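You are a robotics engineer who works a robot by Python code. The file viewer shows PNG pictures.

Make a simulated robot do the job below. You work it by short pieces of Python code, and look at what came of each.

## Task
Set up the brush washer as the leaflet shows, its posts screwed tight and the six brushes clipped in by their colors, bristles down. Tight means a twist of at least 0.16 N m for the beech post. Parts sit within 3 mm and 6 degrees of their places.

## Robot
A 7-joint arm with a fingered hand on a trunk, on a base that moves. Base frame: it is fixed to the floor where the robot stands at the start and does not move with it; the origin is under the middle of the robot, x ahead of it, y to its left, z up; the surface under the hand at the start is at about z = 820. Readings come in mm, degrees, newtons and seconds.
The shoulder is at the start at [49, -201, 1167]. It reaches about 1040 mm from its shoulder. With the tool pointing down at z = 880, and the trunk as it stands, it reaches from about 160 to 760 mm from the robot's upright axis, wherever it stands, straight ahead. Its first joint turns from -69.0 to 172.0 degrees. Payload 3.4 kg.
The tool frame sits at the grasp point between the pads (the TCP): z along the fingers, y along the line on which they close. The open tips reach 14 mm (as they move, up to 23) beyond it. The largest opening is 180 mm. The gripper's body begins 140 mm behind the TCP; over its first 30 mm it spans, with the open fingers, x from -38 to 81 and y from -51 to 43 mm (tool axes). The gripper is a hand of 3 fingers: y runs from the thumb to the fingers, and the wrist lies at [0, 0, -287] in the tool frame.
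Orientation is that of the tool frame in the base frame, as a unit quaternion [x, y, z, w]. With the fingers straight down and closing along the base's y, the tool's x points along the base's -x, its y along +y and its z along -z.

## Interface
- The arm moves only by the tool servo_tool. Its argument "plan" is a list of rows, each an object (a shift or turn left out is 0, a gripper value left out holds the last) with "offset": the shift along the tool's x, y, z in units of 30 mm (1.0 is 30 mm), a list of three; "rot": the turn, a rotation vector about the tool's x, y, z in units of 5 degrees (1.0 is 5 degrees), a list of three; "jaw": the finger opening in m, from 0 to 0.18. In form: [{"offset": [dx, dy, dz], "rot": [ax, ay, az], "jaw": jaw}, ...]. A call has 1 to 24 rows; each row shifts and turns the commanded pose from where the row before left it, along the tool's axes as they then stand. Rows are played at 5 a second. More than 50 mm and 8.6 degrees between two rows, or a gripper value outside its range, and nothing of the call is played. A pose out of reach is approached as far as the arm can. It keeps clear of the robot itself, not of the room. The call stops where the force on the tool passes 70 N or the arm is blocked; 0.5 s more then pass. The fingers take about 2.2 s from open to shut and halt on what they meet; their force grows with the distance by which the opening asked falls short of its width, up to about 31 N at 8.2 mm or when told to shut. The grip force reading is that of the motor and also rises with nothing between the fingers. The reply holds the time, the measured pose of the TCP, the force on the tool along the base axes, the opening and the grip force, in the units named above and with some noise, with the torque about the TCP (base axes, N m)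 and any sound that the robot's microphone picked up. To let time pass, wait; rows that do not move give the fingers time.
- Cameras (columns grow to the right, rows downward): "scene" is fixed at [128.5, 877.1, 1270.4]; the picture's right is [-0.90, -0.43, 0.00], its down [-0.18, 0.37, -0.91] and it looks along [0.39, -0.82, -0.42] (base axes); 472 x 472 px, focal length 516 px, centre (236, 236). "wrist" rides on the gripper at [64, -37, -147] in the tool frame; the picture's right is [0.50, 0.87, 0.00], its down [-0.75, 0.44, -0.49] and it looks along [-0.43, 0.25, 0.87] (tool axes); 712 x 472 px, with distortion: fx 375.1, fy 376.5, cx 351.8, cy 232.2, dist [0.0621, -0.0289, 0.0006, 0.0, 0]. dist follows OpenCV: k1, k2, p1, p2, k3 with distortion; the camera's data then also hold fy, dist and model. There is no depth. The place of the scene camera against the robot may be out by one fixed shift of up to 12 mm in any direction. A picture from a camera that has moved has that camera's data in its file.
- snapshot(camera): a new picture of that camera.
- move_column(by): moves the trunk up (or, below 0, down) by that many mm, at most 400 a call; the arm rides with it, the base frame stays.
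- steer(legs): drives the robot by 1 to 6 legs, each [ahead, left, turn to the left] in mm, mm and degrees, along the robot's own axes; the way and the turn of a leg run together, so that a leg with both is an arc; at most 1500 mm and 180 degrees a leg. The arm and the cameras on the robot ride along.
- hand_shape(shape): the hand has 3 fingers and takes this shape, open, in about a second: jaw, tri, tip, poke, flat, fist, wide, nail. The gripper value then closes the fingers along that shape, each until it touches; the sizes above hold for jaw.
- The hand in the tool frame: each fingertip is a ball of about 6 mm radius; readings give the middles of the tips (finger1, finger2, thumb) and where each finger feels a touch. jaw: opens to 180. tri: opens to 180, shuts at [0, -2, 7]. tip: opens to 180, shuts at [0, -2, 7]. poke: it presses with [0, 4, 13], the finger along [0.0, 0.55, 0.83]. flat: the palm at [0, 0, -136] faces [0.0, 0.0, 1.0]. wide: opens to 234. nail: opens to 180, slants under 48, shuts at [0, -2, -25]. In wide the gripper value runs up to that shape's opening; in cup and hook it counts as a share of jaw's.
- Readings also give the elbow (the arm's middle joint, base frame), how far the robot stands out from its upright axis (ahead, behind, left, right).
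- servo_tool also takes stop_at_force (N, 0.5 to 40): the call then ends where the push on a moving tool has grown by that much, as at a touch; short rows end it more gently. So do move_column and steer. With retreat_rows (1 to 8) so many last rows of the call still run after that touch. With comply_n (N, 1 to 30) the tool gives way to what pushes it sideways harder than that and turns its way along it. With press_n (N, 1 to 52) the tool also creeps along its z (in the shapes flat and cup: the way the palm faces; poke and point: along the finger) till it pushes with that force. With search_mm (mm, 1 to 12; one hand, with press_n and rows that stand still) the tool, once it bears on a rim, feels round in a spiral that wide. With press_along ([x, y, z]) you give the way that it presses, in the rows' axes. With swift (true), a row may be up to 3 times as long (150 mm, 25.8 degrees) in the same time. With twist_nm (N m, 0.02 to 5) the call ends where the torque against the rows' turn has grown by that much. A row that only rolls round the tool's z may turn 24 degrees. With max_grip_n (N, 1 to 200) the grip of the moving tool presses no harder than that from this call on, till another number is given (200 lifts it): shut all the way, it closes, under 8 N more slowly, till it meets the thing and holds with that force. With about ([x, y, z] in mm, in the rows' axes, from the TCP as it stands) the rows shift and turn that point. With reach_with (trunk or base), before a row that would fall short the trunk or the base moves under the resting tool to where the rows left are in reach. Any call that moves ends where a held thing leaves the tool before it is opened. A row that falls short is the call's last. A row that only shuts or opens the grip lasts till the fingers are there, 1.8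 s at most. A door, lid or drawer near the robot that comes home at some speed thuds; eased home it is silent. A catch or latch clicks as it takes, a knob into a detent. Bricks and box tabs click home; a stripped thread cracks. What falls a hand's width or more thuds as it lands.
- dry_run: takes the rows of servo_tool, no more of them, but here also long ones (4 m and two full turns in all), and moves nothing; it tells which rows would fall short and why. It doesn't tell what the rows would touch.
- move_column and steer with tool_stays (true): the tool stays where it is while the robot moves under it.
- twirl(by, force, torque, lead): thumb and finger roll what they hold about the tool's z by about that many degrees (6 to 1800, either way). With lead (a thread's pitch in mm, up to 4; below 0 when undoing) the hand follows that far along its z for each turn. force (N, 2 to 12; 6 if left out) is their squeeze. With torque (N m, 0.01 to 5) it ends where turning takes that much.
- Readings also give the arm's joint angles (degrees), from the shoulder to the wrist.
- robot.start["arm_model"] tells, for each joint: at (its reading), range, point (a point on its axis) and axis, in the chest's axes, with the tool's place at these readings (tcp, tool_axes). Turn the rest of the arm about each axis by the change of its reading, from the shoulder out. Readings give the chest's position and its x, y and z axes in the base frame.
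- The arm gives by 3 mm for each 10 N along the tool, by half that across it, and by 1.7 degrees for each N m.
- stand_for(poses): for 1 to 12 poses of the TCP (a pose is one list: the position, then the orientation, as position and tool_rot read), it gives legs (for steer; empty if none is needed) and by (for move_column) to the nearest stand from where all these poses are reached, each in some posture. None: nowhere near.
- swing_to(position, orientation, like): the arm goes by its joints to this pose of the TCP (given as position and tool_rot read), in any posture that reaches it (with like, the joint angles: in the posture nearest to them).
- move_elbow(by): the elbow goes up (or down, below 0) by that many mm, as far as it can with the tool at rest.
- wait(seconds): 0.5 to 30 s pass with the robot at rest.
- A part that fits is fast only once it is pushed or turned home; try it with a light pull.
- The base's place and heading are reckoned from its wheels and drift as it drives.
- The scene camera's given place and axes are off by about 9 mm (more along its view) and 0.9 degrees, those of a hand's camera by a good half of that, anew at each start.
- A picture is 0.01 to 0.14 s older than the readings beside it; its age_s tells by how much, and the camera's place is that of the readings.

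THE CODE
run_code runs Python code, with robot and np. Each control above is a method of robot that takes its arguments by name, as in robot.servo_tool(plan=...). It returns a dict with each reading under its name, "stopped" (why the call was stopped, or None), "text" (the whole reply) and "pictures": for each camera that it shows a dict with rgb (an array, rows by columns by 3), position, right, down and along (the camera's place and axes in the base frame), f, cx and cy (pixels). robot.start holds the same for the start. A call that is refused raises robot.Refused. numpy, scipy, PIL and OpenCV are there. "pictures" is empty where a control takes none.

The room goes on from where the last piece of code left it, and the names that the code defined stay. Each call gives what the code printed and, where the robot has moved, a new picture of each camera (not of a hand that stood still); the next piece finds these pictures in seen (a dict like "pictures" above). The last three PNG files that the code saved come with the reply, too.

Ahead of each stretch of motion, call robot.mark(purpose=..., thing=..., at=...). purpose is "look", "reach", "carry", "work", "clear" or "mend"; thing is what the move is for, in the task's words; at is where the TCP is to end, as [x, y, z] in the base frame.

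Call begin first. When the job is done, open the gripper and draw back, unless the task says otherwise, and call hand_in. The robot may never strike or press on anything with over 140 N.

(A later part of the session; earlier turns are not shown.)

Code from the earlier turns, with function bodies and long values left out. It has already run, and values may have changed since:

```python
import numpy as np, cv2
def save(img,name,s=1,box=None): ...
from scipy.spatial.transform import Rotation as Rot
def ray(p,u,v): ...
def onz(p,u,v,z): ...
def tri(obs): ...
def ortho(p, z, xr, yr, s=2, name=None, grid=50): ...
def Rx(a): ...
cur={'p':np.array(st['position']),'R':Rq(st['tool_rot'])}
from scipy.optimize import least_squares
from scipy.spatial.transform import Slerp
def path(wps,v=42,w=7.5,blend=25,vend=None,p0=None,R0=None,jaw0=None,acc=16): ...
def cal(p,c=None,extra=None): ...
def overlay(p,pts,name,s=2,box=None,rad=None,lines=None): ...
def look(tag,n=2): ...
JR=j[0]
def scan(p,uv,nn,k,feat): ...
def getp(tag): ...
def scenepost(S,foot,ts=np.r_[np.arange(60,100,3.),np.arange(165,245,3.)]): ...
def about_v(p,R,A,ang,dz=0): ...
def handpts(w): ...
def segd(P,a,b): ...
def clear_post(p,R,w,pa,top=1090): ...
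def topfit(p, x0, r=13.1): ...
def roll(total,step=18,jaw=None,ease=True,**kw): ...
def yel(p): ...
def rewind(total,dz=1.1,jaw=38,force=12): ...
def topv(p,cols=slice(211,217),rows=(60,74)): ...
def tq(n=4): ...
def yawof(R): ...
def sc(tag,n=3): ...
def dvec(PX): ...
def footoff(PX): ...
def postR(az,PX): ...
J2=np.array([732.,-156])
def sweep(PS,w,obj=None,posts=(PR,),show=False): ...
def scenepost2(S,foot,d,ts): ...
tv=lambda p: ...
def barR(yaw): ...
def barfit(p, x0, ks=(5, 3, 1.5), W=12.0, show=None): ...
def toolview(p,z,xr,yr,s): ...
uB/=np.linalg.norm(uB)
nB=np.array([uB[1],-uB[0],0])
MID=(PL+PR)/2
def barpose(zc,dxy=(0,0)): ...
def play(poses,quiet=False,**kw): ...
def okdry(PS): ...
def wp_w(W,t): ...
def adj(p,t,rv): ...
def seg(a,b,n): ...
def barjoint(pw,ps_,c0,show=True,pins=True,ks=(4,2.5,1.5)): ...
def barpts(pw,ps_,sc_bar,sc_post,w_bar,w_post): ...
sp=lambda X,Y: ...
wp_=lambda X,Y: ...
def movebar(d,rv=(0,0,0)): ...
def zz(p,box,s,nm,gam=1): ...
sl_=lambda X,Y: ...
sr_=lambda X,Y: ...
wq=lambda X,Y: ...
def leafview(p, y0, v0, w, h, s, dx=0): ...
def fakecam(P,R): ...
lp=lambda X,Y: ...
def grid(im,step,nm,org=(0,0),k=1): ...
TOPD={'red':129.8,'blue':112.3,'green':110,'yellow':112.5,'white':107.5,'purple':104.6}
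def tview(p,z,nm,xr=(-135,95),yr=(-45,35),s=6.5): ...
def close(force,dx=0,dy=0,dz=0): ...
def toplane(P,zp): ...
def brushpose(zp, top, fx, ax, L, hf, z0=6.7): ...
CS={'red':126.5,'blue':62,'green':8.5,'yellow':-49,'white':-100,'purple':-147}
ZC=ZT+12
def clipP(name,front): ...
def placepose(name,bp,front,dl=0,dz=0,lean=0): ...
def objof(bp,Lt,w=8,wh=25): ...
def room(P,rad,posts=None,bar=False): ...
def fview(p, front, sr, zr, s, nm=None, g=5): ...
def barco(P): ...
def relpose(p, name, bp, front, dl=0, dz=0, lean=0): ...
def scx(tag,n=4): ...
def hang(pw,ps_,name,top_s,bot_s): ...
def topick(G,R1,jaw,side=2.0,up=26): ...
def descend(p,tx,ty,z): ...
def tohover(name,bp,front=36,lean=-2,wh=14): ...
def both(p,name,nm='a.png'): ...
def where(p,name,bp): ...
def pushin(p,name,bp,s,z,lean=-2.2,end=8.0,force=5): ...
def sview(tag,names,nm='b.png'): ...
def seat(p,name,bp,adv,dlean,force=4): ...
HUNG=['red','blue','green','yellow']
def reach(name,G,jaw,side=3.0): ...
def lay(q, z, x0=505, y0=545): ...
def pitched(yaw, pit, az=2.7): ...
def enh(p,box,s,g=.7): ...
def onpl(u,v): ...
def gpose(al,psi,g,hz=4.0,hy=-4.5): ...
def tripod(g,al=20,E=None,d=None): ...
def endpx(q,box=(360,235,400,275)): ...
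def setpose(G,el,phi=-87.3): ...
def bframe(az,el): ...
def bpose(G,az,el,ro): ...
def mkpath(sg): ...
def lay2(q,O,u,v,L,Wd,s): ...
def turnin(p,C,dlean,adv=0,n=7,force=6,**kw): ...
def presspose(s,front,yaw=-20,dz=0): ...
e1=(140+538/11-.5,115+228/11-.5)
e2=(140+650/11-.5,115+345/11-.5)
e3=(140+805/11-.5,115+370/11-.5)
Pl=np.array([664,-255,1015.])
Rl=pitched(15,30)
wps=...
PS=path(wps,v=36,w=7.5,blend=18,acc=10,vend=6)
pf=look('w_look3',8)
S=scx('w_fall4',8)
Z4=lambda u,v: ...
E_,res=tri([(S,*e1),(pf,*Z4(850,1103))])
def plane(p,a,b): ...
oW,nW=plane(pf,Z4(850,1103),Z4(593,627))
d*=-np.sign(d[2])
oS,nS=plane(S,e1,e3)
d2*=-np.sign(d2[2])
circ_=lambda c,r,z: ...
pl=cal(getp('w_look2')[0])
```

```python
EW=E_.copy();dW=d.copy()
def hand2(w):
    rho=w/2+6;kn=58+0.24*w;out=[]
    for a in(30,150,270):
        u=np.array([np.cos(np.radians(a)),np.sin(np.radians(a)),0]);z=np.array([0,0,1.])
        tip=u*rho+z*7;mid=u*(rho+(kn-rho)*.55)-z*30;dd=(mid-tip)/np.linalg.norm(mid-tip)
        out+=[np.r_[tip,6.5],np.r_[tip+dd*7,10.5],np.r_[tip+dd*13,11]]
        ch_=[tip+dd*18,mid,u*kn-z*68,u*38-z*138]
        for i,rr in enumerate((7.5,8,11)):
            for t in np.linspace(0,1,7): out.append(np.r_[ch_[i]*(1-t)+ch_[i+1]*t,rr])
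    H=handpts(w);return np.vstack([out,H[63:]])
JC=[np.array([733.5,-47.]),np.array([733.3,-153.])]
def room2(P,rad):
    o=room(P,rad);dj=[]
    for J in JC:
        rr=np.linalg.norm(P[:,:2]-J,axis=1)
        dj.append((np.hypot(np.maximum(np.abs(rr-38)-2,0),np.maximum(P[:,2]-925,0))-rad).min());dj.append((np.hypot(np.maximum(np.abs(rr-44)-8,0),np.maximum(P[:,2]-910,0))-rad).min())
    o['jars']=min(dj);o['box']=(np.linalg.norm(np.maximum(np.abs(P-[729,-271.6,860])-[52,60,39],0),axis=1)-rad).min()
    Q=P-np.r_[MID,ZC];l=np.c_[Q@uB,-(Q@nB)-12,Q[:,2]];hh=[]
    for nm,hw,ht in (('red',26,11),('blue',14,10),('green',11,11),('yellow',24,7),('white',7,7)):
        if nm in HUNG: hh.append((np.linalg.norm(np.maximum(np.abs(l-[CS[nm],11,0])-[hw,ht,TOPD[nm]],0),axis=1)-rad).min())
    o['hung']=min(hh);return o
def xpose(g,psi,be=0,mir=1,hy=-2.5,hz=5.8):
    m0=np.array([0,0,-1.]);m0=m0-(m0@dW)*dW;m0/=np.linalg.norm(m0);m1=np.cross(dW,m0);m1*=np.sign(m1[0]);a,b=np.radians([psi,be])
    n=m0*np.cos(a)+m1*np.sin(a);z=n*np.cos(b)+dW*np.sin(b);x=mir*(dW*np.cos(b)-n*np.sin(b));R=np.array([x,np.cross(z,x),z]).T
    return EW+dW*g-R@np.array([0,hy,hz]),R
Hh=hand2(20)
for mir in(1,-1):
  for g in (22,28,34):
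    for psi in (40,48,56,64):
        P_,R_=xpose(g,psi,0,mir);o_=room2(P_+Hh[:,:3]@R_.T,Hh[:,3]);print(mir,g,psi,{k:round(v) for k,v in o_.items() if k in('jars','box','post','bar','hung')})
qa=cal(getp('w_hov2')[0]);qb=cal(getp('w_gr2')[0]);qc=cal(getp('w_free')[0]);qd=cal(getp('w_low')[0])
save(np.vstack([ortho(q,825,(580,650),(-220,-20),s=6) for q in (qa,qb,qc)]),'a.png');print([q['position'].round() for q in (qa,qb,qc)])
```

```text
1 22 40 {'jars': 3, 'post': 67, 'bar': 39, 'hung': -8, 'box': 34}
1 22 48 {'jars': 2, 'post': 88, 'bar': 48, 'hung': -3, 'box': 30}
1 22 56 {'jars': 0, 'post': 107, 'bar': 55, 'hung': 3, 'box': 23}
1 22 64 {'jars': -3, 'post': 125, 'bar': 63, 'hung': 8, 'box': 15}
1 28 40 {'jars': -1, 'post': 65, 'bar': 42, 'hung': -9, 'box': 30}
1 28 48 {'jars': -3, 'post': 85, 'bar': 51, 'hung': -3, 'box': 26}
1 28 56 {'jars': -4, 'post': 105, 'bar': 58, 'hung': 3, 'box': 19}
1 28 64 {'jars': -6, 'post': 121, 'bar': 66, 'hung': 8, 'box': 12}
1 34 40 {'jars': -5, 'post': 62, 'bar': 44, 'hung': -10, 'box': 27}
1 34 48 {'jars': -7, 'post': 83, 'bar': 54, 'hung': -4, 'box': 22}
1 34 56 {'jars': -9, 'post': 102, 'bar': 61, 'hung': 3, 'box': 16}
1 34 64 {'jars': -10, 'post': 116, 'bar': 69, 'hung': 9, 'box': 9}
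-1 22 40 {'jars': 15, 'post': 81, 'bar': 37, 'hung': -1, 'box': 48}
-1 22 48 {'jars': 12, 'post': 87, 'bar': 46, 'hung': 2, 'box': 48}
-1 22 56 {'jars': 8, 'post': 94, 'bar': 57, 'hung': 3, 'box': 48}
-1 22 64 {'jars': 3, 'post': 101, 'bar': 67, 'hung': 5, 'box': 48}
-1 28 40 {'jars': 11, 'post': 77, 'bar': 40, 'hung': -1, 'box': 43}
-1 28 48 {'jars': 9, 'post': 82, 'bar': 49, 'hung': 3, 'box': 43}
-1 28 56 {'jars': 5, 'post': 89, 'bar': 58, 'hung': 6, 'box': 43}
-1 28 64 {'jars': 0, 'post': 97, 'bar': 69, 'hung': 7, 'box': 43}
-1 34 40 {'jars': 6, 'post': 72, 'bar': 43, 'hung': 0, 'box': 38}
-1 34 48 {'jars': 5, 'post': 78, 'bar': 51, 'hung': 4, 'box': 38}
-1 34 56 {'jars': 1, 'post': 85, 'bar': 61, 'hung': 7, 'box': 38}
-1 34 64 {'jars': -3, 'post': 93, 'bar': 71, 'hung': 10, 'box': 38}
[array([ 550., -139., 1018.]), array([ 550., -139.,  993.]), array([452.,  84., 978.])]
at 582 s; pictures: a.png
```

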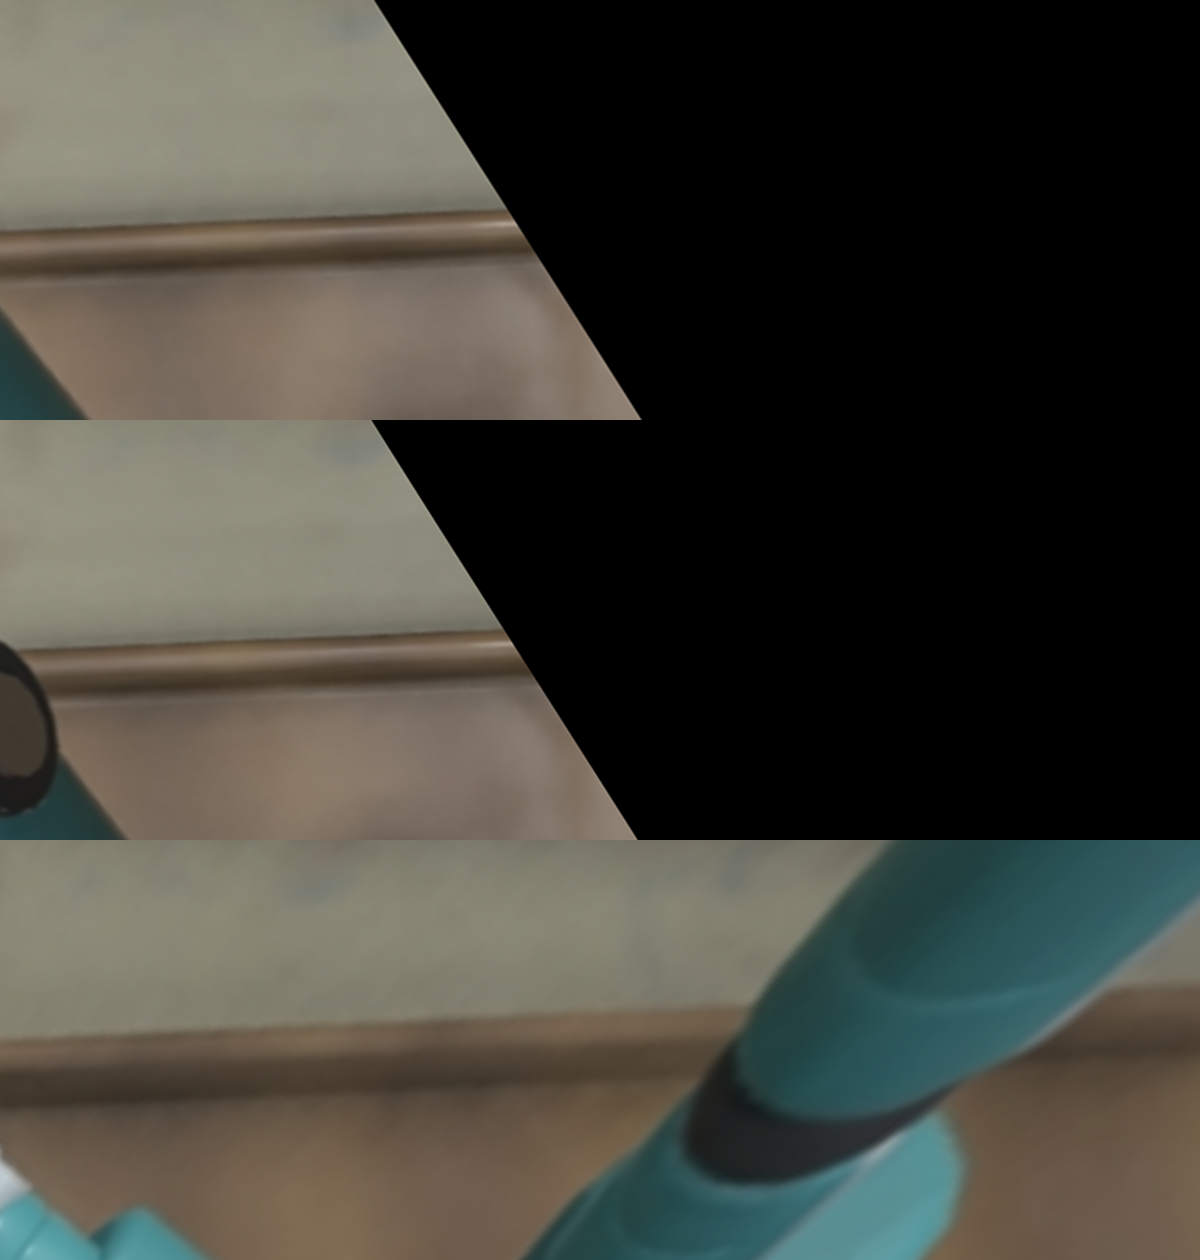

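```python
Hh=hand2(17);res=[]
for mir in(1,-1):
  for g in (20,25,30,35):
    for psi in range(36,100,6):
      for be in range(-36,50,9):
        P_,R_=xpose(g,psi,be,mir);o_=room2(P_+Hh[:,:3]@R_.T,Hh[:,3]);res.append((min(o_[k] for k in('jars','box','post','bar','hung')),mir,g,psi,be,{k:round(v) for k,v in o_.items() if k in('jars','box','post','bar','hung')}))
res.sort(key=lambda x:-x[0])
for mir in(1,-1):
  for g in (20,25,30,35):
    for x in [x for x in res if x[1]==mir and x[2]==g][:2]: print(x[1:],xpose(g,x[3],x[4],mir)[1][:,2].round(2))
    x=[x for x in res if x[1]==mir and x[2]==g and abs(x[4])<=18][0];print('   ',x[1:])
```

```text
(1, 20, 78, 45, {'jars': 9, 'post': 99, 'bar': 54, 'hung': 7, 'box': 51}) [ 0.76 -0.39 -0.52]
(1, 20, 72, 36, {'jars': 9, 'post': 116, 'bar': 53, 'hung': 6, 'box': 49}) [ 0.81 -0.23 -0.54]
    (1, 20, 60, 18, {'jars': 7, 'post': 142, 'bar': 48, 'hung': 6, 'box': 40})
(1, 25, 78, 45, {'jars': 6, 'post': 102, 'bar': 56, 'hung': 9, 'box': 46}) [ 0.76 -0.39 -0.52]
(1, 25, 66, 36, {'jars': 6, 'post': 122, 'bar': 48, 'hung': 6, 'box': 44}) [ 0.77 -0.19 -0.6 ]
    (1, 25, 54, 18, {'jars': 4, 'post': 131, 'bar': 44, 'hung': 4, 'box': 39})
(1, 30, 66, 45, {'jars': 4, 'post': 111, 'bar': 45, 'hung': 5, 'box': 42}) [ 0.7  -0.32 -0.64]
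(1, 30, 54, 36, {'jars': 5, 'post': 130, 'bar': 38, 'hung': 4, 'box': 41}) [ 0.68 -0.12 -0.73]
    (1, 30, 54, 18, {'jars': 0, 'post': 129, 'bar': 47, 'hung': 2, 'box': 35})
(1, 35, 54, 45, {'jars': 3, 'post': 120, 'bar': 36, 'hung': 3, 'box': 38}) [ 0.62 -0.26 -0.74]
(1, 35, 60, 45, {'jars': 2, 'post': 117, 'bar': 42, 'hung': 5, 'box': 38}) [ 0.66 -0.29 -0.69]
    (1, 35, 48, 18, {'jars': -2, 'post': 111, 'bar': 43, 'hung': -3, 'box': 31})
(-1, 20, 54, -18, {'jars': 6, 'post': 79, 'bar': 64, 'hung': 5, 'box': 39}) [ 0.68  0.68 -0.28]
(-1, 20, 60, -9, {'jars': 5, 'post': 90, 'bar': 68, 'hung': 6, 'box': 48}) [ 0.79  0.53 -0.32]
    (-1, 20, 54, -18, {'jars': 6, 'post': 79, 'bar': 64, 'hung': 5, 'box': 39})
(-1, 25, 54, -9, {'jars': 6, 'post': 82, 'bar': 61, 'hung': 6, 'box': 44}) [ 0.72  0.57 -0.39]
(-1, 25, 60, 9, {'jars': 7, 'post': 106, 'bar': 57, 'hung': 6, 'box': 48}) [ 0.82  0.27 -0.5 ]
    (-1, 25, 54, -9, {'jars': 6, 'post': 82, 'bar': 61, 'hung': 6, 'box': 44})
(-1, 30, 42, -18, {'jars': 7, 'post': 64, 'bar': 51, 'hung': 6, 'box': 38}) [ 0.54  0.74 -0.41]
(-1, 30, 48, -9, {'jars': 6, 'post': 74, 'bar': 54, 'hung': 6, 'box': 40}) [ 0.65  0.6  -0.45]
    (-1, 30, 42, -18, {'jars': 7, 'post': 64, 'bar': 51, 'hung': 6, 'box': 38})
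(-1, 35, 54, 9, {'jars': 5, 'post': 93, 'bar': 54, 'hung': 5, 'box': 40}) [ 0.76  0.31 -0.57]
(-1, 35, 42, -9, {'jars': 5, 'post': 67, 'bar': 49, 'hung': 5, 'box': 36}) [ 0.58  0.64 -0.51]
    (-1, 35, 54, 9, {'jars': 5, 'post': 93, 'bar': 54, 'hung': 5, 'box': 40})
at 582 s; pictures: none, as the robot has not moved
```

```python
pts=[(725,812),(770,785),(850,777),(940,800),(1020,850),(1066,915),(1063,975),(1010,1020),(920,1032),(830,1018)]
def ringres(v):
    return [np.linalg.norm(onz(pf,*Z4(*q),v[2])[:2]-v[:2])-v[3] for q in pts]+[np.linalg.norm(onz(S,140+u/11-.5,115+w/11-.5,v[2])[:2]-v[:2])-v[3] for u,w in ((392,405),(450,368),(570,350),(690,362),(752,398),(700,432),(570,450),(440,436))]
f=least_squares(ringres,[733,-153,924,39]);print(f.x,np.abs(f.fun).max())
JC[1]=f.x[:2].copy();ZRING=f.x[2];RR=f.x[3]
def room2(P,rad,arg=False):
    o=room(P,rad);dj=[]
    for J in JC:
        rr=np.linalg.norm(P[:,:2]-J,axis=1)
        dj.append(np.hypot(np.maximum(np.abs(rr-RR)-1.7,0),np.maximum(P[:,2]-ZRING,0))-rad);dj.append(np.hypot(np.maximum(np.abs(rr-44)-8,0),np.maximum(P[:,2]-(ZRING-13),0))-rad)
    dj=np.min(dj,0);o['jars']=dj.min();o['box']=(np.linalg.norm(np.maximum(np.abs(P-[729,-271.6,860])-[52,60,39],0),axis=1)-rad).min()
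    Q=P-np.r_[MID,ZC];l=np.c_[Q@uB,-(Q@nB)-12,Q[:,2]];hh=[]
    for nm,hw,ht,fr in (('red',26,10,12),('blue',14,9,11),('green',10,10,13),('yellow',24,5,9),('white',7,7,10)):
        if nm in HUNG: hh.append(np.linalg.norm(np.maximum(np.abs(l-[CS[nm],fr,0])-[hw,ht,TOPD[nm]],0),axis=1)-rad)
    hh=np.min(hh,0);o['hung']=hh.min()
    if arg: print('  nearest to jar',dj.argmin(),P[dj.argmin()].round(),'to hung',hh.argmin(),P[hh.argmin()].round())
    return o
Hh=hand2(20);res=[]
for g in (18,22,26,30):
    for psi in range(44,100,4):
      for be in range(0,46,5):
        P_,R_=xpose(g,psi,be,1,hy=-4);o_=room2(P_+Hh[:,:3]@R_.T,Hh[:,3]);res.append((min(o_[k] for k in('jars','box','post','bar','hung')),1,g,psi,be,{k:round(v,1) for k,v in o_.items() if k in('jars','hung')}))
res.sort(key=lambda x:-x[0])
for g in (18,22,26,30):
    for bm in (10,20,30,45):
        x=[x for x in res if x[2]==g and x[4]<=bm][0];print(x[2:]);P_,R_=xpose(g,x[3],x[4],1,hy=-4);room2(P_+Hh[:,:3]@R_.T,Hh[:,3],True)
```

```text
[ 733.18 -154.68  923.64   38.67] 2.1822490784060733
(18, 52, 5, {'jars': np.float64(6.7), 'hung': np.float64(6.3)})
  nearest to jar 5 [ 709. -184.  938.] to hung 53 [ 740. -178.  983.]
(18, 52, 5, {'jars': np.float64(6.7), 'hung': np.float64(6.3)})
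  nearest to jar 5 [ 709. -184.  938.] to hung 53 [ 740. -178.  983.]
(18, 52, 5, {'jars': np.float64(6.7), 'hung': np.float64(6.3)})
  nearest to jar 5 [ 709. -184.  938.] to hung 53 [ 740. -178.  983.]
(18, 80, 40, {'jars': np.float64(6.6), 'hung': np.float64(6.6)})
  nearest to jar 6 [ 696. -163.  938.] to hung 50 [ 734. -167.  973.]
(22, 52, 10, {'jars': np.float64(5.2), 'hung': np.float64(6.3)})
  nearest to jar 2 [ 719. -179.  937.] to hung 55 [ 738. -184.  989.]
(22, 52, 15, {'jars': np.float64(6.1), 'hung': np.float64(6.5)})
  nearest to jar 2 [ 718. -178.  938.] to hung 53 [ 740. -178.  982.]
(22, 68, 30, {'jars': np.float64(6.9), 'hung': np.float64(6.7)})
  nearest to jar 2 [ 715. -173.  937.] to hung 53 [ 732. -174.  983.]
(22, 72, 35, {'jars': np.float64(6.8), 'hung': np.float64(7.1)})
  nearest to jar 5 [ 701. -172.  938.] to hung 53 [ 731. -172.  984.]
(26, 48, 10, {'jars': np.float64(2.4), 'hung': np.float64(2.2)})
  nearest to jar 2 [ 720. -183.  936.] to hung 55 [ 742. -187.  987.]
(26, 52, 20, {'jars': np.float64(4.1), 'hung': np.float64(6.0)})
  nearest to jar 2 [ 717. -181.  937.] to hung 55 [ 739. -183.  989.]
(26, 52, 25, {'jars': np.float64(5.4), 'hung': np.float64(6.2)})
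  nearest to jar 2 [ 716. -181.  939.] to hung 54 [ 740. -179.  985.]
(26, 76, 45, {'jars': np.float64(6.0), 'hung': np.float64(7.7)})
  nearest to jar 5 [ 700. -169.  937.] to hung 53 [ 731. -173.  982.]
(30, 48, 10, {'jars': np.float64(-0.8), 'hung': np.float64(1.9)})
  nearest to jar 2 [ 720. -186.  933.] to hung 55 [ 742. -190.  984.]
(30, 48, 20, {'jars': np.float64(2.1), 'hung': np.float64(1.8)})
  nearest to jar 2 [ 718. -185.  936.] to hung 55 [ 742. -185.  986.]
(30, 52, 30, {'jars': np.float64(4.0), 'hung': np.float64(5.4)})
  nearest to jar 2 [ 716. -183.  938.] to hung 55 [ 740. -181.  988.]
(30, 52, 35, {'jars': np.float64(5.4), 'hung': np.float64(5.5)})
  nearest to jar 2 [ 715. -182.  940.] to hung 55 [ 741. -179.  989.]
at 582 s; pictures: none, as the robot has not moved
```

```python
def sweep2(PS,w,obj=None,keys=('jars','box','post','bar','hung','leaf','z'),show=False):
    H=hand2(w);H=H if obj is None else np.vstack([H,obj]);res=[room2(x[0]+H[:,:3]@x[1].T,H[:,3]) for x in PS]
    if show:
        for x,o in zip(PS,res): print(x[0].round(),{k:round(o[k]) for k in keys})
    print({k:round(min(o[k] for o in res),1) for k in keys})
Pg,Rg=xpose(23,52,17,1,hy=-4,hz=6.0);Pp=Pg-Rg[:,2]*28;print(Pg,Rg.round(2))
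sl=Slerp([0,1],Rot.from_matrix([cur['R'],Rg]))
wps=[(Pp-Rg[:,2]*30+[-6,-10,0],sl(.85).as_matrix()),(Pp,Rg)]
PS=path(wps,v=34,w=7,blend=15,acc=10,vend=5);PS=[(P_,R_,(20 if i==1 else None)) for i,(P_,R_,j) in enumerate(PS)]
print(len(PS));sweep2(PS,31);sweep2([(Pg-Rg[:,2]*k,Rg) for k in range(0,29,4)],20);assert okdry(PS+[(Pg,Rg,None)])
robot.mark(purpose='mend',thing='white brush',at=list(map(float,Pg)))
r=play(PS);print(r['fingertips'])
pg=look('w_pre2',8);overlay(pg,[EW],'a.png',s=4,box=(200,0,540,300),lines=[[EW+dW*k for k in range(0,217,12)],circ_(JC[1],RR,ZRING)],rad=3)
```

```text
[ 730.19 -163.94  951.65] [[-0.1  -0.67  0.73]
 [-0.91  0.36  0.2 ]
 [-0.4  -0.65 -0.65]]
12
{'jars': np.float64(18.5), 'box': np.float64(48.3), 'post': np.float64(101.3), 'bar': np.float64(37.0), 'hung': np.float64(9.2), 'leaf': np.float64(227.1), 'z': np.float64(941.7)}
{'jars': np.float64(5.8), 'box': np.float64(39.1), 'post': np.float64(126.7), 'bar': np.float64(39.0), 'hung': np.float64(6.1), 'leaf': np.float64(216.3), 'z': np.float64(927.0)}
t 585.8 stop None p [711.8, -169.0, 967.7] F [0.2, 0.3, 0.8] T [0.01, 0.03, -0.02] open 19.7 gf 0.1 q [102.4, 80.2, -111.6, 117.3, 53.3, -35.7, -105.5]
   joints allow a turn about the tool's z of : [280.0, -70.0]
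  err [ 2.11  0.59 -2.16] [0.03 0.49 0.11] rows 12
[[14.1, 8.0, 7.4], [-14.4, 7.7, 8.0], [-0.1, -15.9, 7.4]]
at 586 s; pictures: scene, wrist, a.png
```

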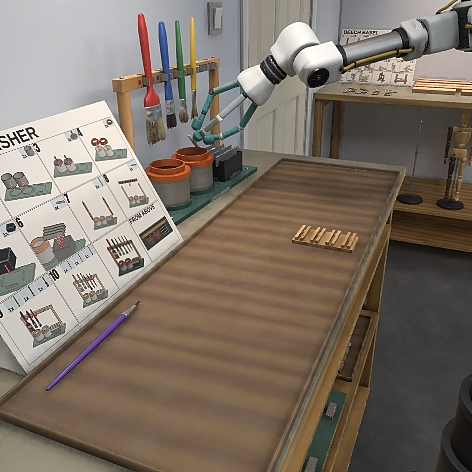

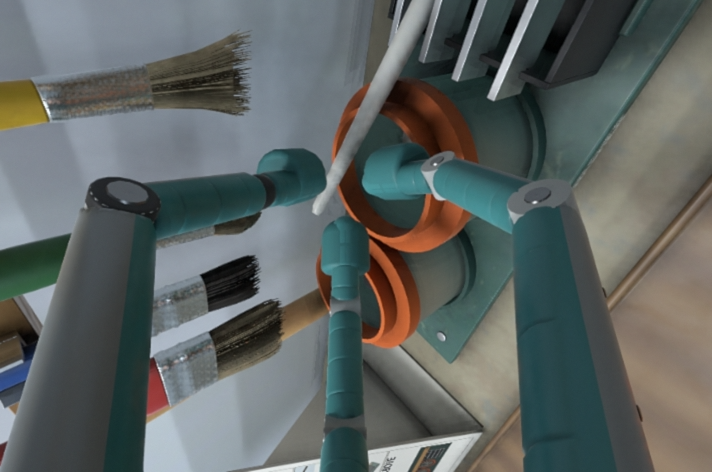

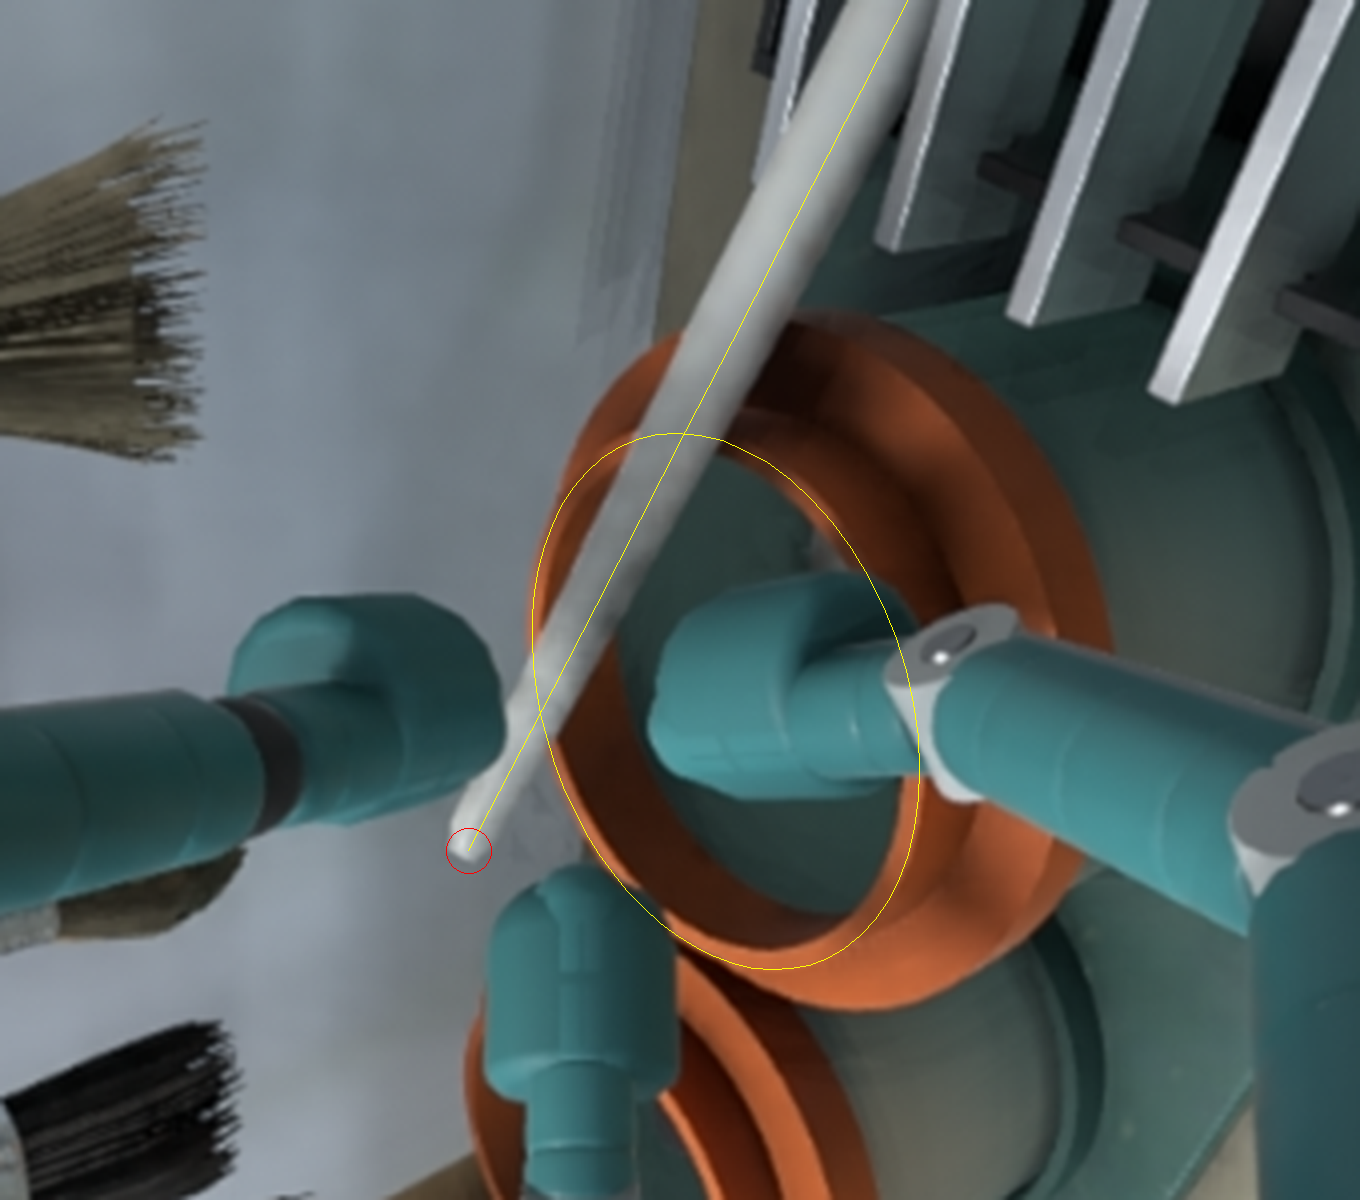

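```python
E3,res=tri([(S,*e1),(pf,*Z4(850,1103)),(pg,*Z4(466,846))]);print(E3,res)
o3,n3=plane(pg,Z4(466,846),Z4(888,0));oS,nS=plane(S,e1,e2)
u_,s_,vt=np.linalg.svd(np.array([n3,nW*1.0,nS*.5]));d=vt[2]*-np.sign(vt[2][2]);print(d,s_,dW)
EW=E3;dW=d
Pg,Rg=xpose(23,52,17,1,hy=-4,hz=6.0);T_=Pg-(pg['tp']-cur['p']);print(T_-cur['p'],np.degrees(Rot.from_matrix(Rg@pg['Rt'].T).magnitude()))
Rc_=Rg@pg['Rt'].T@cur['R'];sl=Slerp([0,1],Rot.from_matrix([cur['R'],Rc_]))
r=play([(cur['p']+(T_-cur['p'])*f,sl(min(1,f*2)).as_matrix()) for f in (.16,.34,.52,.68,.82,.93,1)],stop_at_force=3);print(r.get('touch'))
p=look('w_x',8);print('handle in tool',p['Rt'].T@(EW+dW*23-p['tp']),p['Rt'].T@dW)
overlay(p,[EW],'a.png',s=4,box=(200,0,540,300),lines=[[EW+dW*k for k in range(0,217,12)],circ_(JC[1],RR,ZRING)],rad=3)
S=scx('w_x_s',6);overlay(S,[p['tp']+p['Rt']@np.array(t) for t in r['fingertips']],'b.png',s=12,box=(160,90,250,170),lines=[[EW,EW+dW*60]],rad=6)
```

```text
[ 734.81 -145.66  963.42] [0.39, 0.34, 0.4]
[ 0.12 -0.81 -0.57] [1.41 0.5  0.01] [ 0.12 -0.81 -0.57]
[ 19.02   4.95 -16.13] 0.6354831929802593
t 587.6 stop None p [731.4, -163.2, 951.6] F [0.8, -0.2, 0.3] T [0.0, -0.02, -0.03] open 19.7 gf 0.0 q [99.5, 77.1, -111.7, 113.7, 49.5, -33.0, -102.4]
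   joints allow a turn about the tool's z of : [280.0, -80.0]
  err [ 2.69  1.44 -2.13] [ 0.14  0.45 -0.03] rows 7
None
handle in tool [ 0.31 -3.74  5.55] [ 0.96 -0.    0.29]
at 588 s; pictures: scene, wrist, a.png, b.png
```

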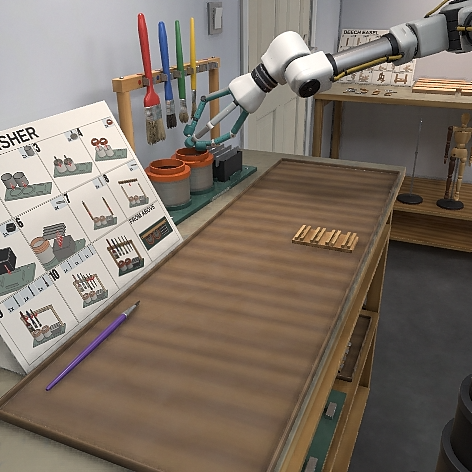

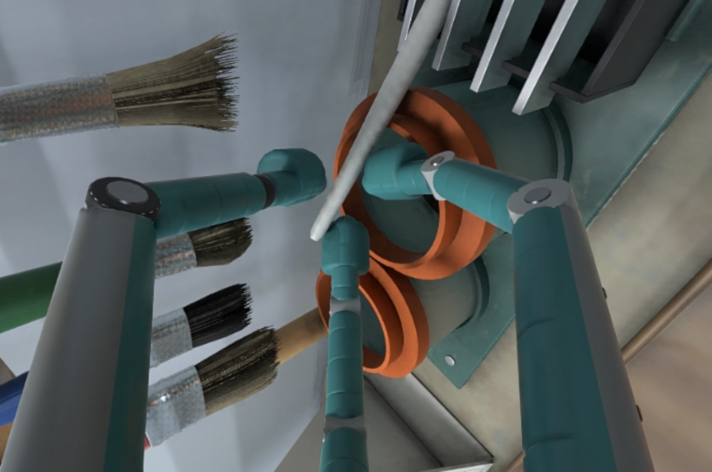

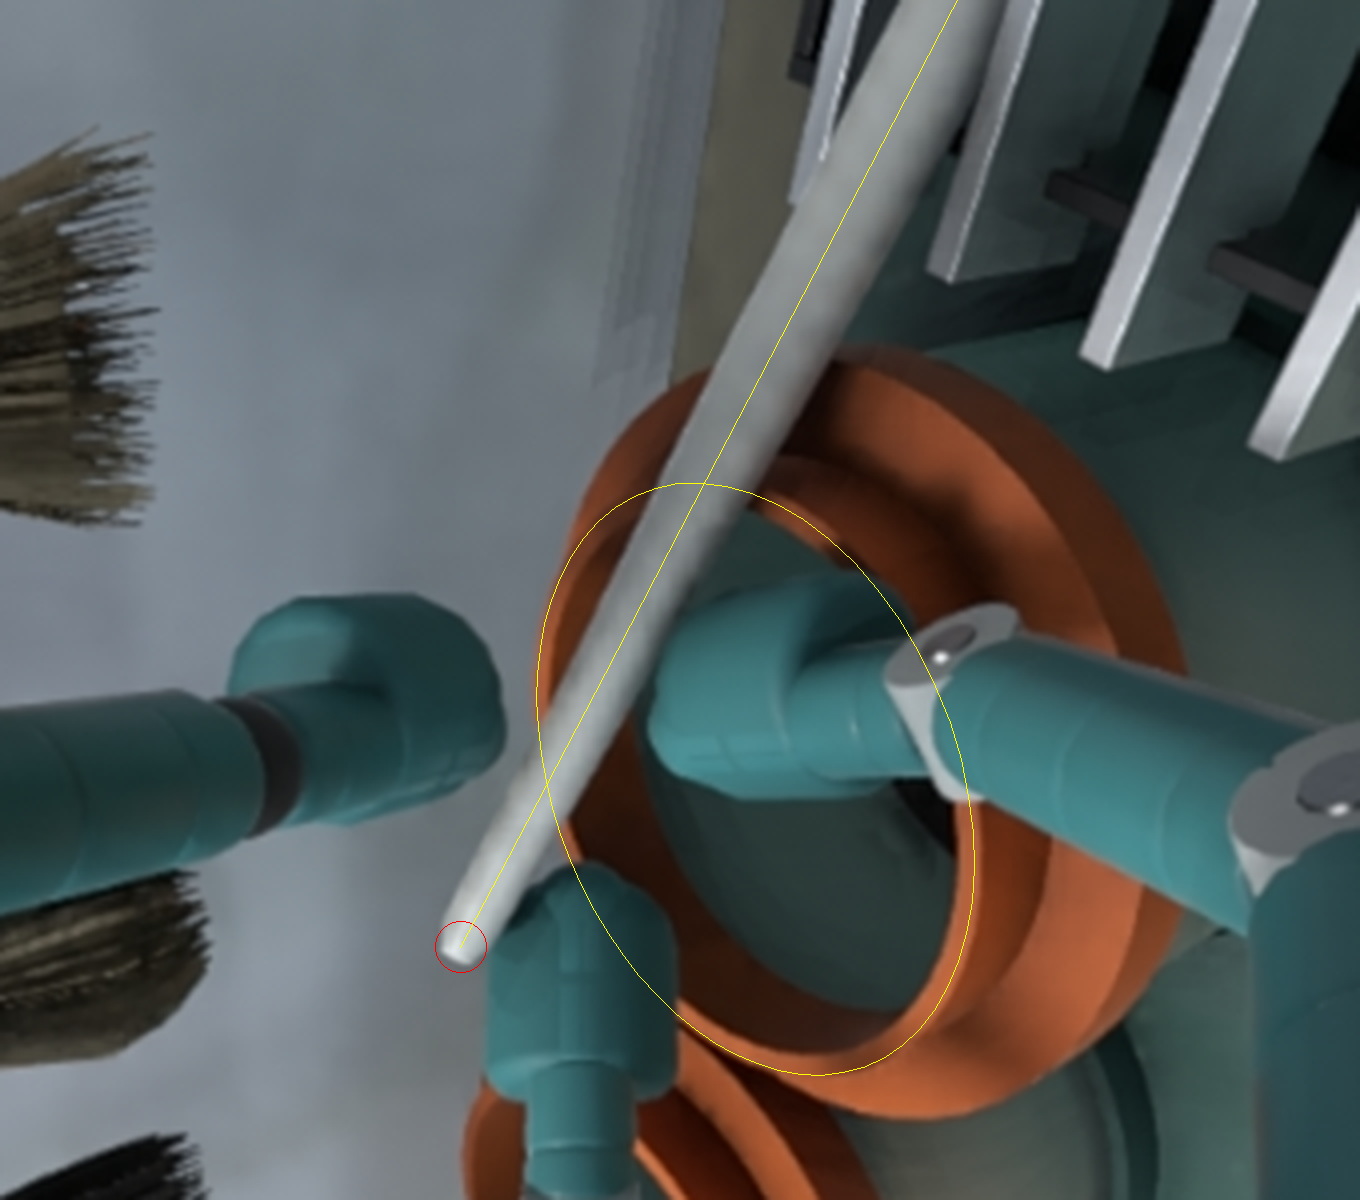

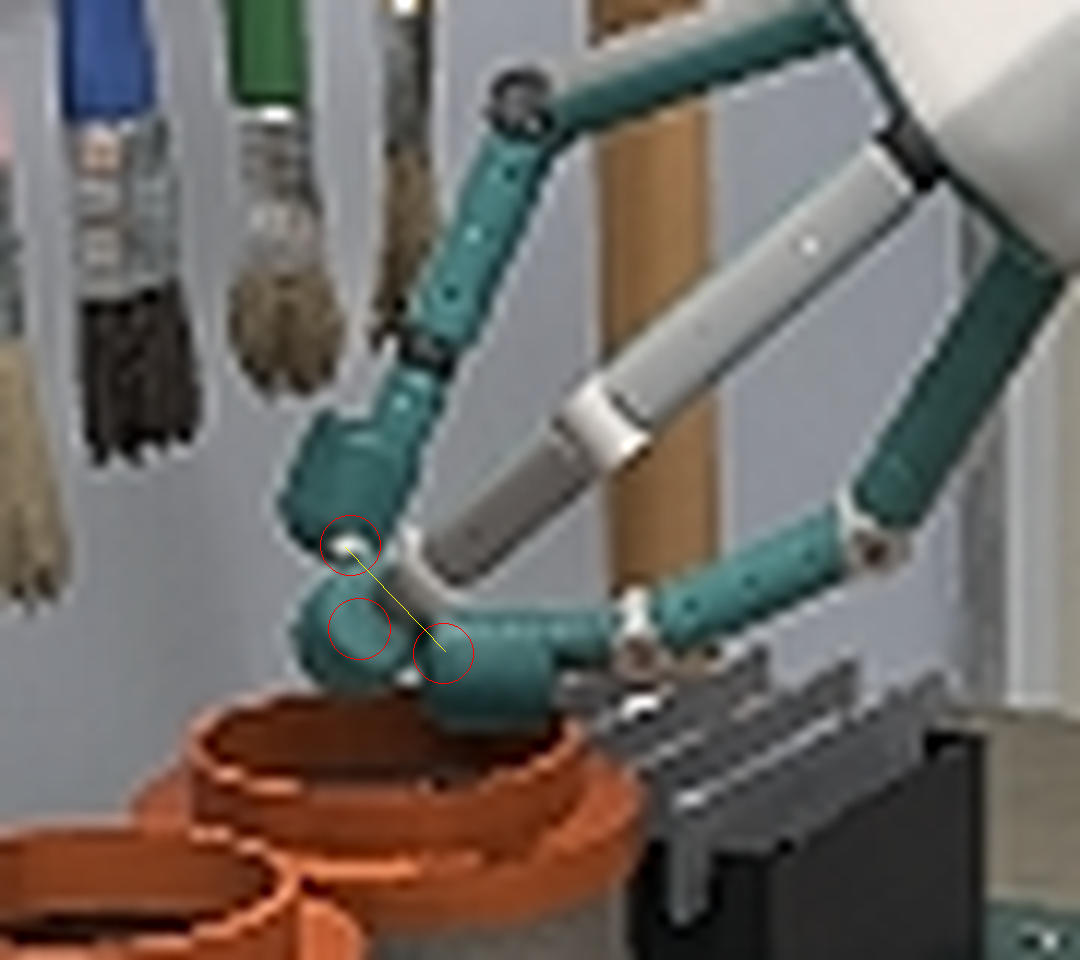

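```python
r=close(10);print(r['touch'],r['opening'],r['force'],r['gripper_force'])
p=look('w_x2',6);overlay(p,[EW],'a.png',s=4,box=(200,0,540,300),lines=[[EW+dW*k for k in range(0,217,12)]],rad=3)
```

```text
t 589.0 stop None p [731.3, -163.2, 951.5] F [0.1, 0.0, 0.1] T [-0.01, -0.01, 0.01] open 8.0 gf 9.8 q [99.5, 77.1, -111.7, 113.7, 49.5, -33.0, -102.4]
   mean force : [-0.35, 0.04, 0.12]
   touch : [[4.1, 2.1, 7.1], [-1.6, 2.6, 5.4], [0.0, -5.9, 5.8]]
   joints allow a turn about the tool's z of : [280.0, -80.0]
  err [ 2.59  1.44 -2.23] [ 0.14  0.45 -0.03] rows 3
  tips [[4.9, 4.9, 5.9], [-4.2, 3.9, 5.9], [-0.1, -10.3, 7.4]]
[[4.1, 2.1, 7.1], [-1.6, 2.6, 5.4], [0.0, -5.9, 5.8]] 8.0 [0.1, 0.0, 0.1] 9.8
at 589 s; pictures: scene, wrist, a.png
```

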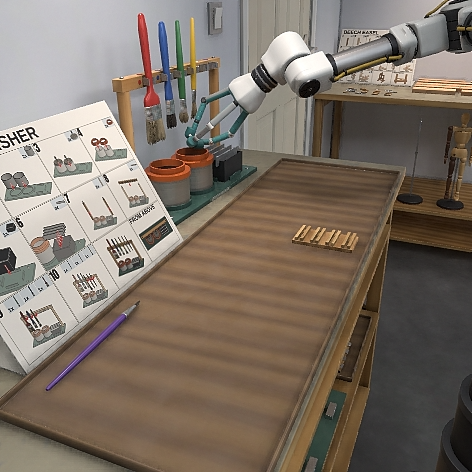

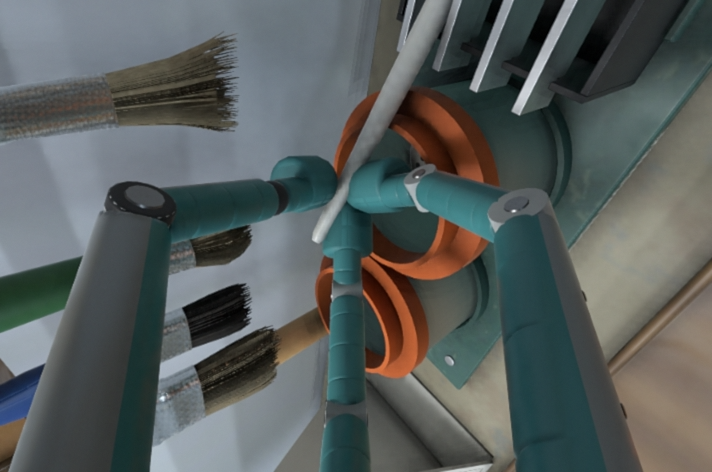

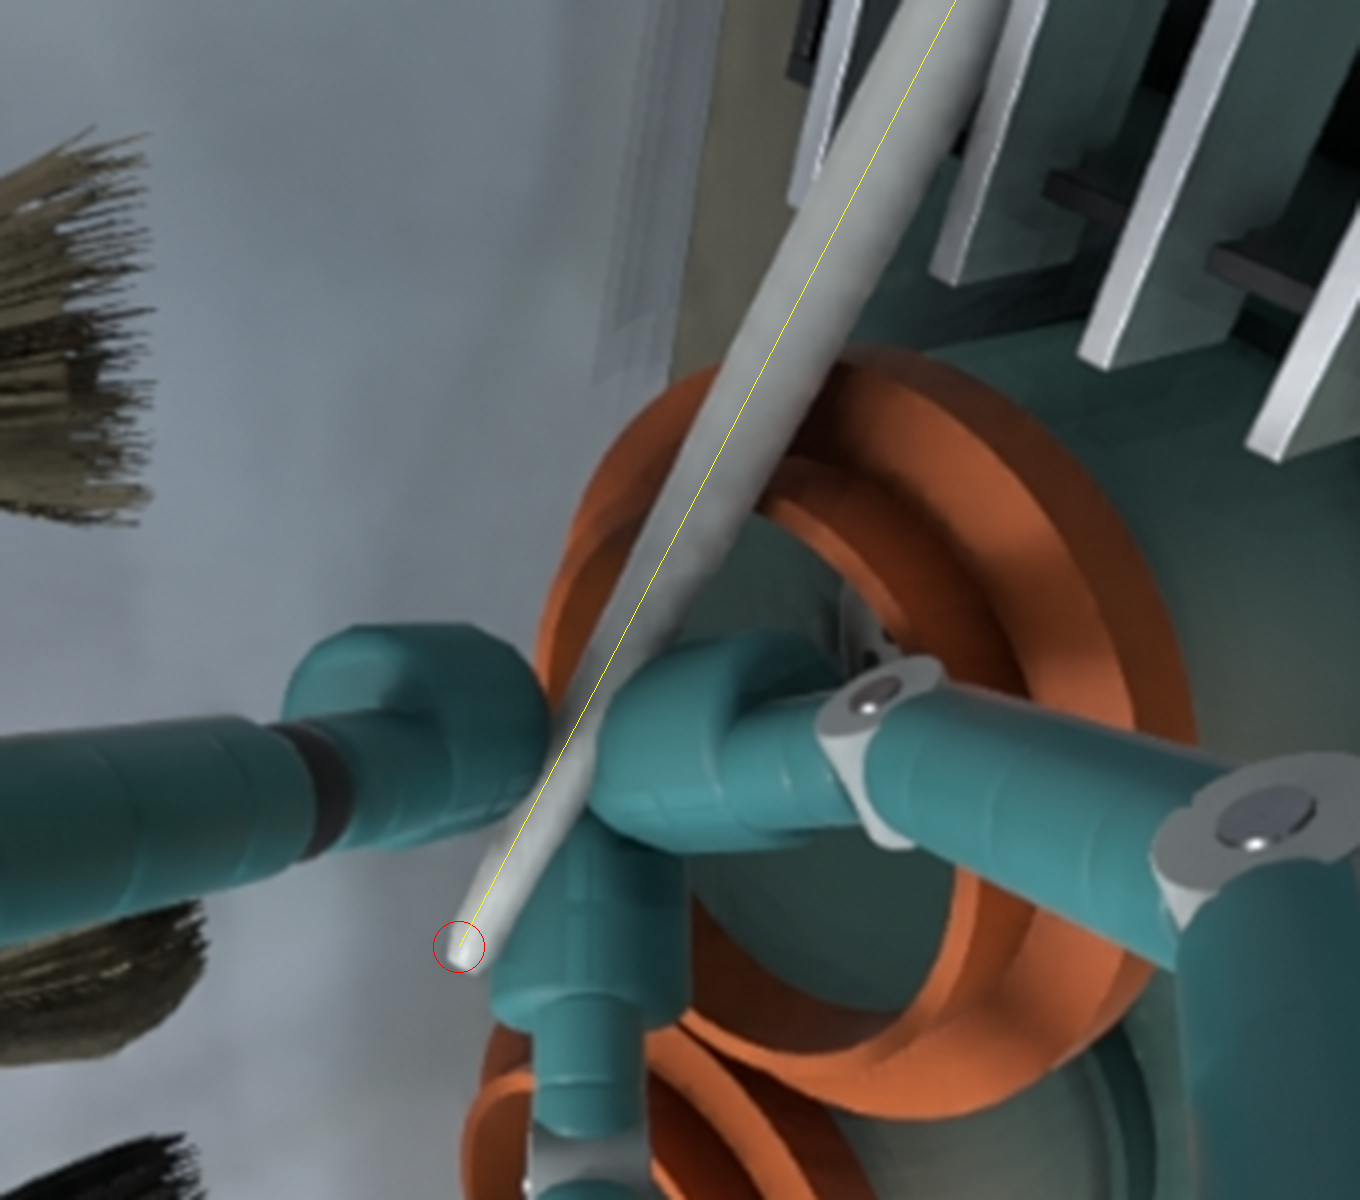

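```python
Ggrip=np.array([0,-2.3,5.8]);G0m=p['tp']+p['Rt']@Ggrip;Hw=EW+dW*215;dn=(Hw-G0m)/np.linalg.norm(Hw-G0m);dt=p['Rt'].T@dn
OFF=cur['p']-p['tp'];MOFF=cur['R']@p['Rt'].T
objW=np.array([np.r_[Ggrip+dt*t,np.interp(t+23,[0,135,215],[3,6.2,6.5])] for t in np.arange(-21,193,8)])
az0=np.degrees(np.arctan2(dn[1],dn[0]));el0=np.degrees(np.arcsin(-dn[2]));M0=bframe(az0,el0).T@p['Rt'];print(G0m,az0,el0,dt)
def bpose(G,az,el,ro):
    R=bframe(az,el)@Rx(ro)@M0;return np.array(G,float)-R@Ggrip,R
ro0=[ro for ro in np.arange(-90,90,.5) if abs(bpose([0,0,0],180,0,ro)[1][2,1])<.006][0];print('level at',ro0)
sg=np.sign(ro0)
W_=[bpose([737.3,-153,955.5],-83,32.5,-sg*2),bpose([736.5,-130,957.5],-84.8,24,-sg*7),bpose([735,-112,959],-85.5,15,-sg*11),bpose([724,-107,963],-87,5,-sg*10),bpose([672,-118,972],-100,2,sg*4),bpose([612,-165,955],-148,2,ro0*.65),bpose([590,-200,905],-177.3,2,ro0)]
PSm=path(W_,v=26,w=7,blend=12,acc=6,vend=6,p0=p['tp'],R0=p['Rt']);print(len(PSm))
sweep2(PSm[:14],8,show=True);sweep2(PSm[14:],8,objW)
for x in PSm[:14]:
    Q=x[0]+objW[:,:3]@x[1].T;o_=room2(Q,objW[:,3]);ins=(Q[:,2]-objW[:,3]<899)&(Q[:,2]+objW[:,3]>869)&(Q[:,1]<-213)
    print('head',Q[-1].round(),'jar %.1f'%o_['jars'],'post %.0f'%o_['post'],'x in slot',(Q[ins,0].min().round(1),Q[ins,0].max().round(1)) if ins.any() else None)
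PS=[(P_+OFF,MOFF@R_,None) for P_,R_,j in PSm];print(okdry(PS))
```

```text
[ 736.77 -163.59  949.31] -81.05521127283752 34.05152714090728 [ 0.96 -0.01  0.29]
level at -52.5
24
[ 731. -159.  954.] {'jars': 15, 'box': 47, 'post': 133, 'bar': 43, 'hung': 3, 'leaf': 213, 'z': 933}
[ 731. -151.  957.] {'jars': 19, 'box': 53, 'post': 140, 'bar': 42, 'hung': 0, 'leaf': 201, 'z': 936}
[ 731. -140.  958.] {'jars': 20, 'box': 61, 'post': 129, 'bar': 42, 'hung': 1, 'leaf': 185, 'z': 938}
[ 730. -126.  959.] {'jars': 20, 'box': 71, 'post': 116, 'bar': 45, 'hung': 9, 'leaf': 166, 'z': 939}
[ 729. -114.  960.] {'jars': 18, 'box': 81, 'post': 105, 'bar': 49, 'hung': 4, 'leaf': 149, 'z': 941}
[ 723. -108.  962.] {'jars': 21, 'box': 90, 'post': 104, 'bar': 53, 'hung': 9, 'leaf': 141, 'z': 944}
[ 711. -107.  965.] {'jars': 25, 'box': 97, 'post': 110, 'bar': 58, 'hung': 18, 'leaf': 139, 'z': 947}
[ 693. -110.  969.] {'jars': 33, 'box': 99, 'post': 123, 'bar': 64, 'hung': 35, 'leaf': 143, 'z': 951}
[ 674. -114.  973.] {'jars': 44, 'box': 101, 'post': 136, 'bar': 72, 'hung': 52, 'leaf': 149, 'z': 954}
[ 662. -119.  973.] {'jars': 48, 'box': 100, 'post': 144, 'bar': 75, 'hung': 64, 'leaf': 153, 'z': 955}
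[ 656. -125.  971.] {'jars': 49, 'box': 98, 'post': 143, 'bar': 76, 'hung': 68, 'leaf': 155, 'z': 953}
[ 649. -130.  969.] {'jars': 51, 'box': 96, 'post': 142, 'bar': 77, 'hung': 74, 'leaf': 159, 'z': 952}
[ 642. -136.  968.] {'jars': 54, 'box': 93, 'post': 142, 'bar': 79, 'hung': 75, 'leaf': 163, 'z': 950}
[ 635. -142.  966.] {'jars': 56, 'box': 90, 'post': 142, 'bar': 81, 'hung': 76, 'leaf': 168, 'z': 948}
{'jars': np.float64(15.3), 'box': np.float64(46.8), 'post': np.float64(103.9), 'bar': np.float64(41.7), 'hung': np.float64(0.1), 'leaf': np.float64(139.0), 'z': np.float64(933.3)}
{'jars': np.float64(42.1), 'box': np.float64(58.6), 'post': np.float64(134.2), 'bar': np.float64(46.9), 'hung': np.float64(33.6), 'leaf': np.float64(174.1), 'z': np.float64(892.0)}
head [ 759. -314.  849.] jar 0.1 post 20 x in slot (np.float64(747.7), np.float64(755.3))
head [ 757. -309.  857.] jar -0.0 post 25 x in slot (np.float64(747.5), np.float64(755.0))
head [ 754. -305.  869.] jar 0.5 post 30 x in slot (np.float64(747.7), np.float64(754.4))
head [ 752. -299.  886.] jar 0.5 post 36 x in slot (np.float64(747.8), np.float64(751.8))
head [ 749. -294.  907.] jar 6.6 post 42 x in slot None
head [ 741. -293.  930.] jar 17.1 post 46 x in slot None
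head [ 722. -295.  948.] jar 27.5 post 57 x in slot None
head [ 687. -299.  955.] jar 34.4 post 81 x in slot None
head [ 653. -301.  962.] jar 44.6 post 111 x in slot None
head [ 623. -303.  961.] jar 51.6 post 138 x in slot None
head [ 598. -304.  955.] jar 54.4 post 156 x in slot None
head [ 572. -302.  951.] jar 56.7 post 165 x in slot None
head [ 547. -298.  947.] jar 57.5 post 174 x in slot None
head [ 524. -293.  945.] jar 58.2 post 183 x in slot None
True
at 589 s; pictures: scene, wrist
```

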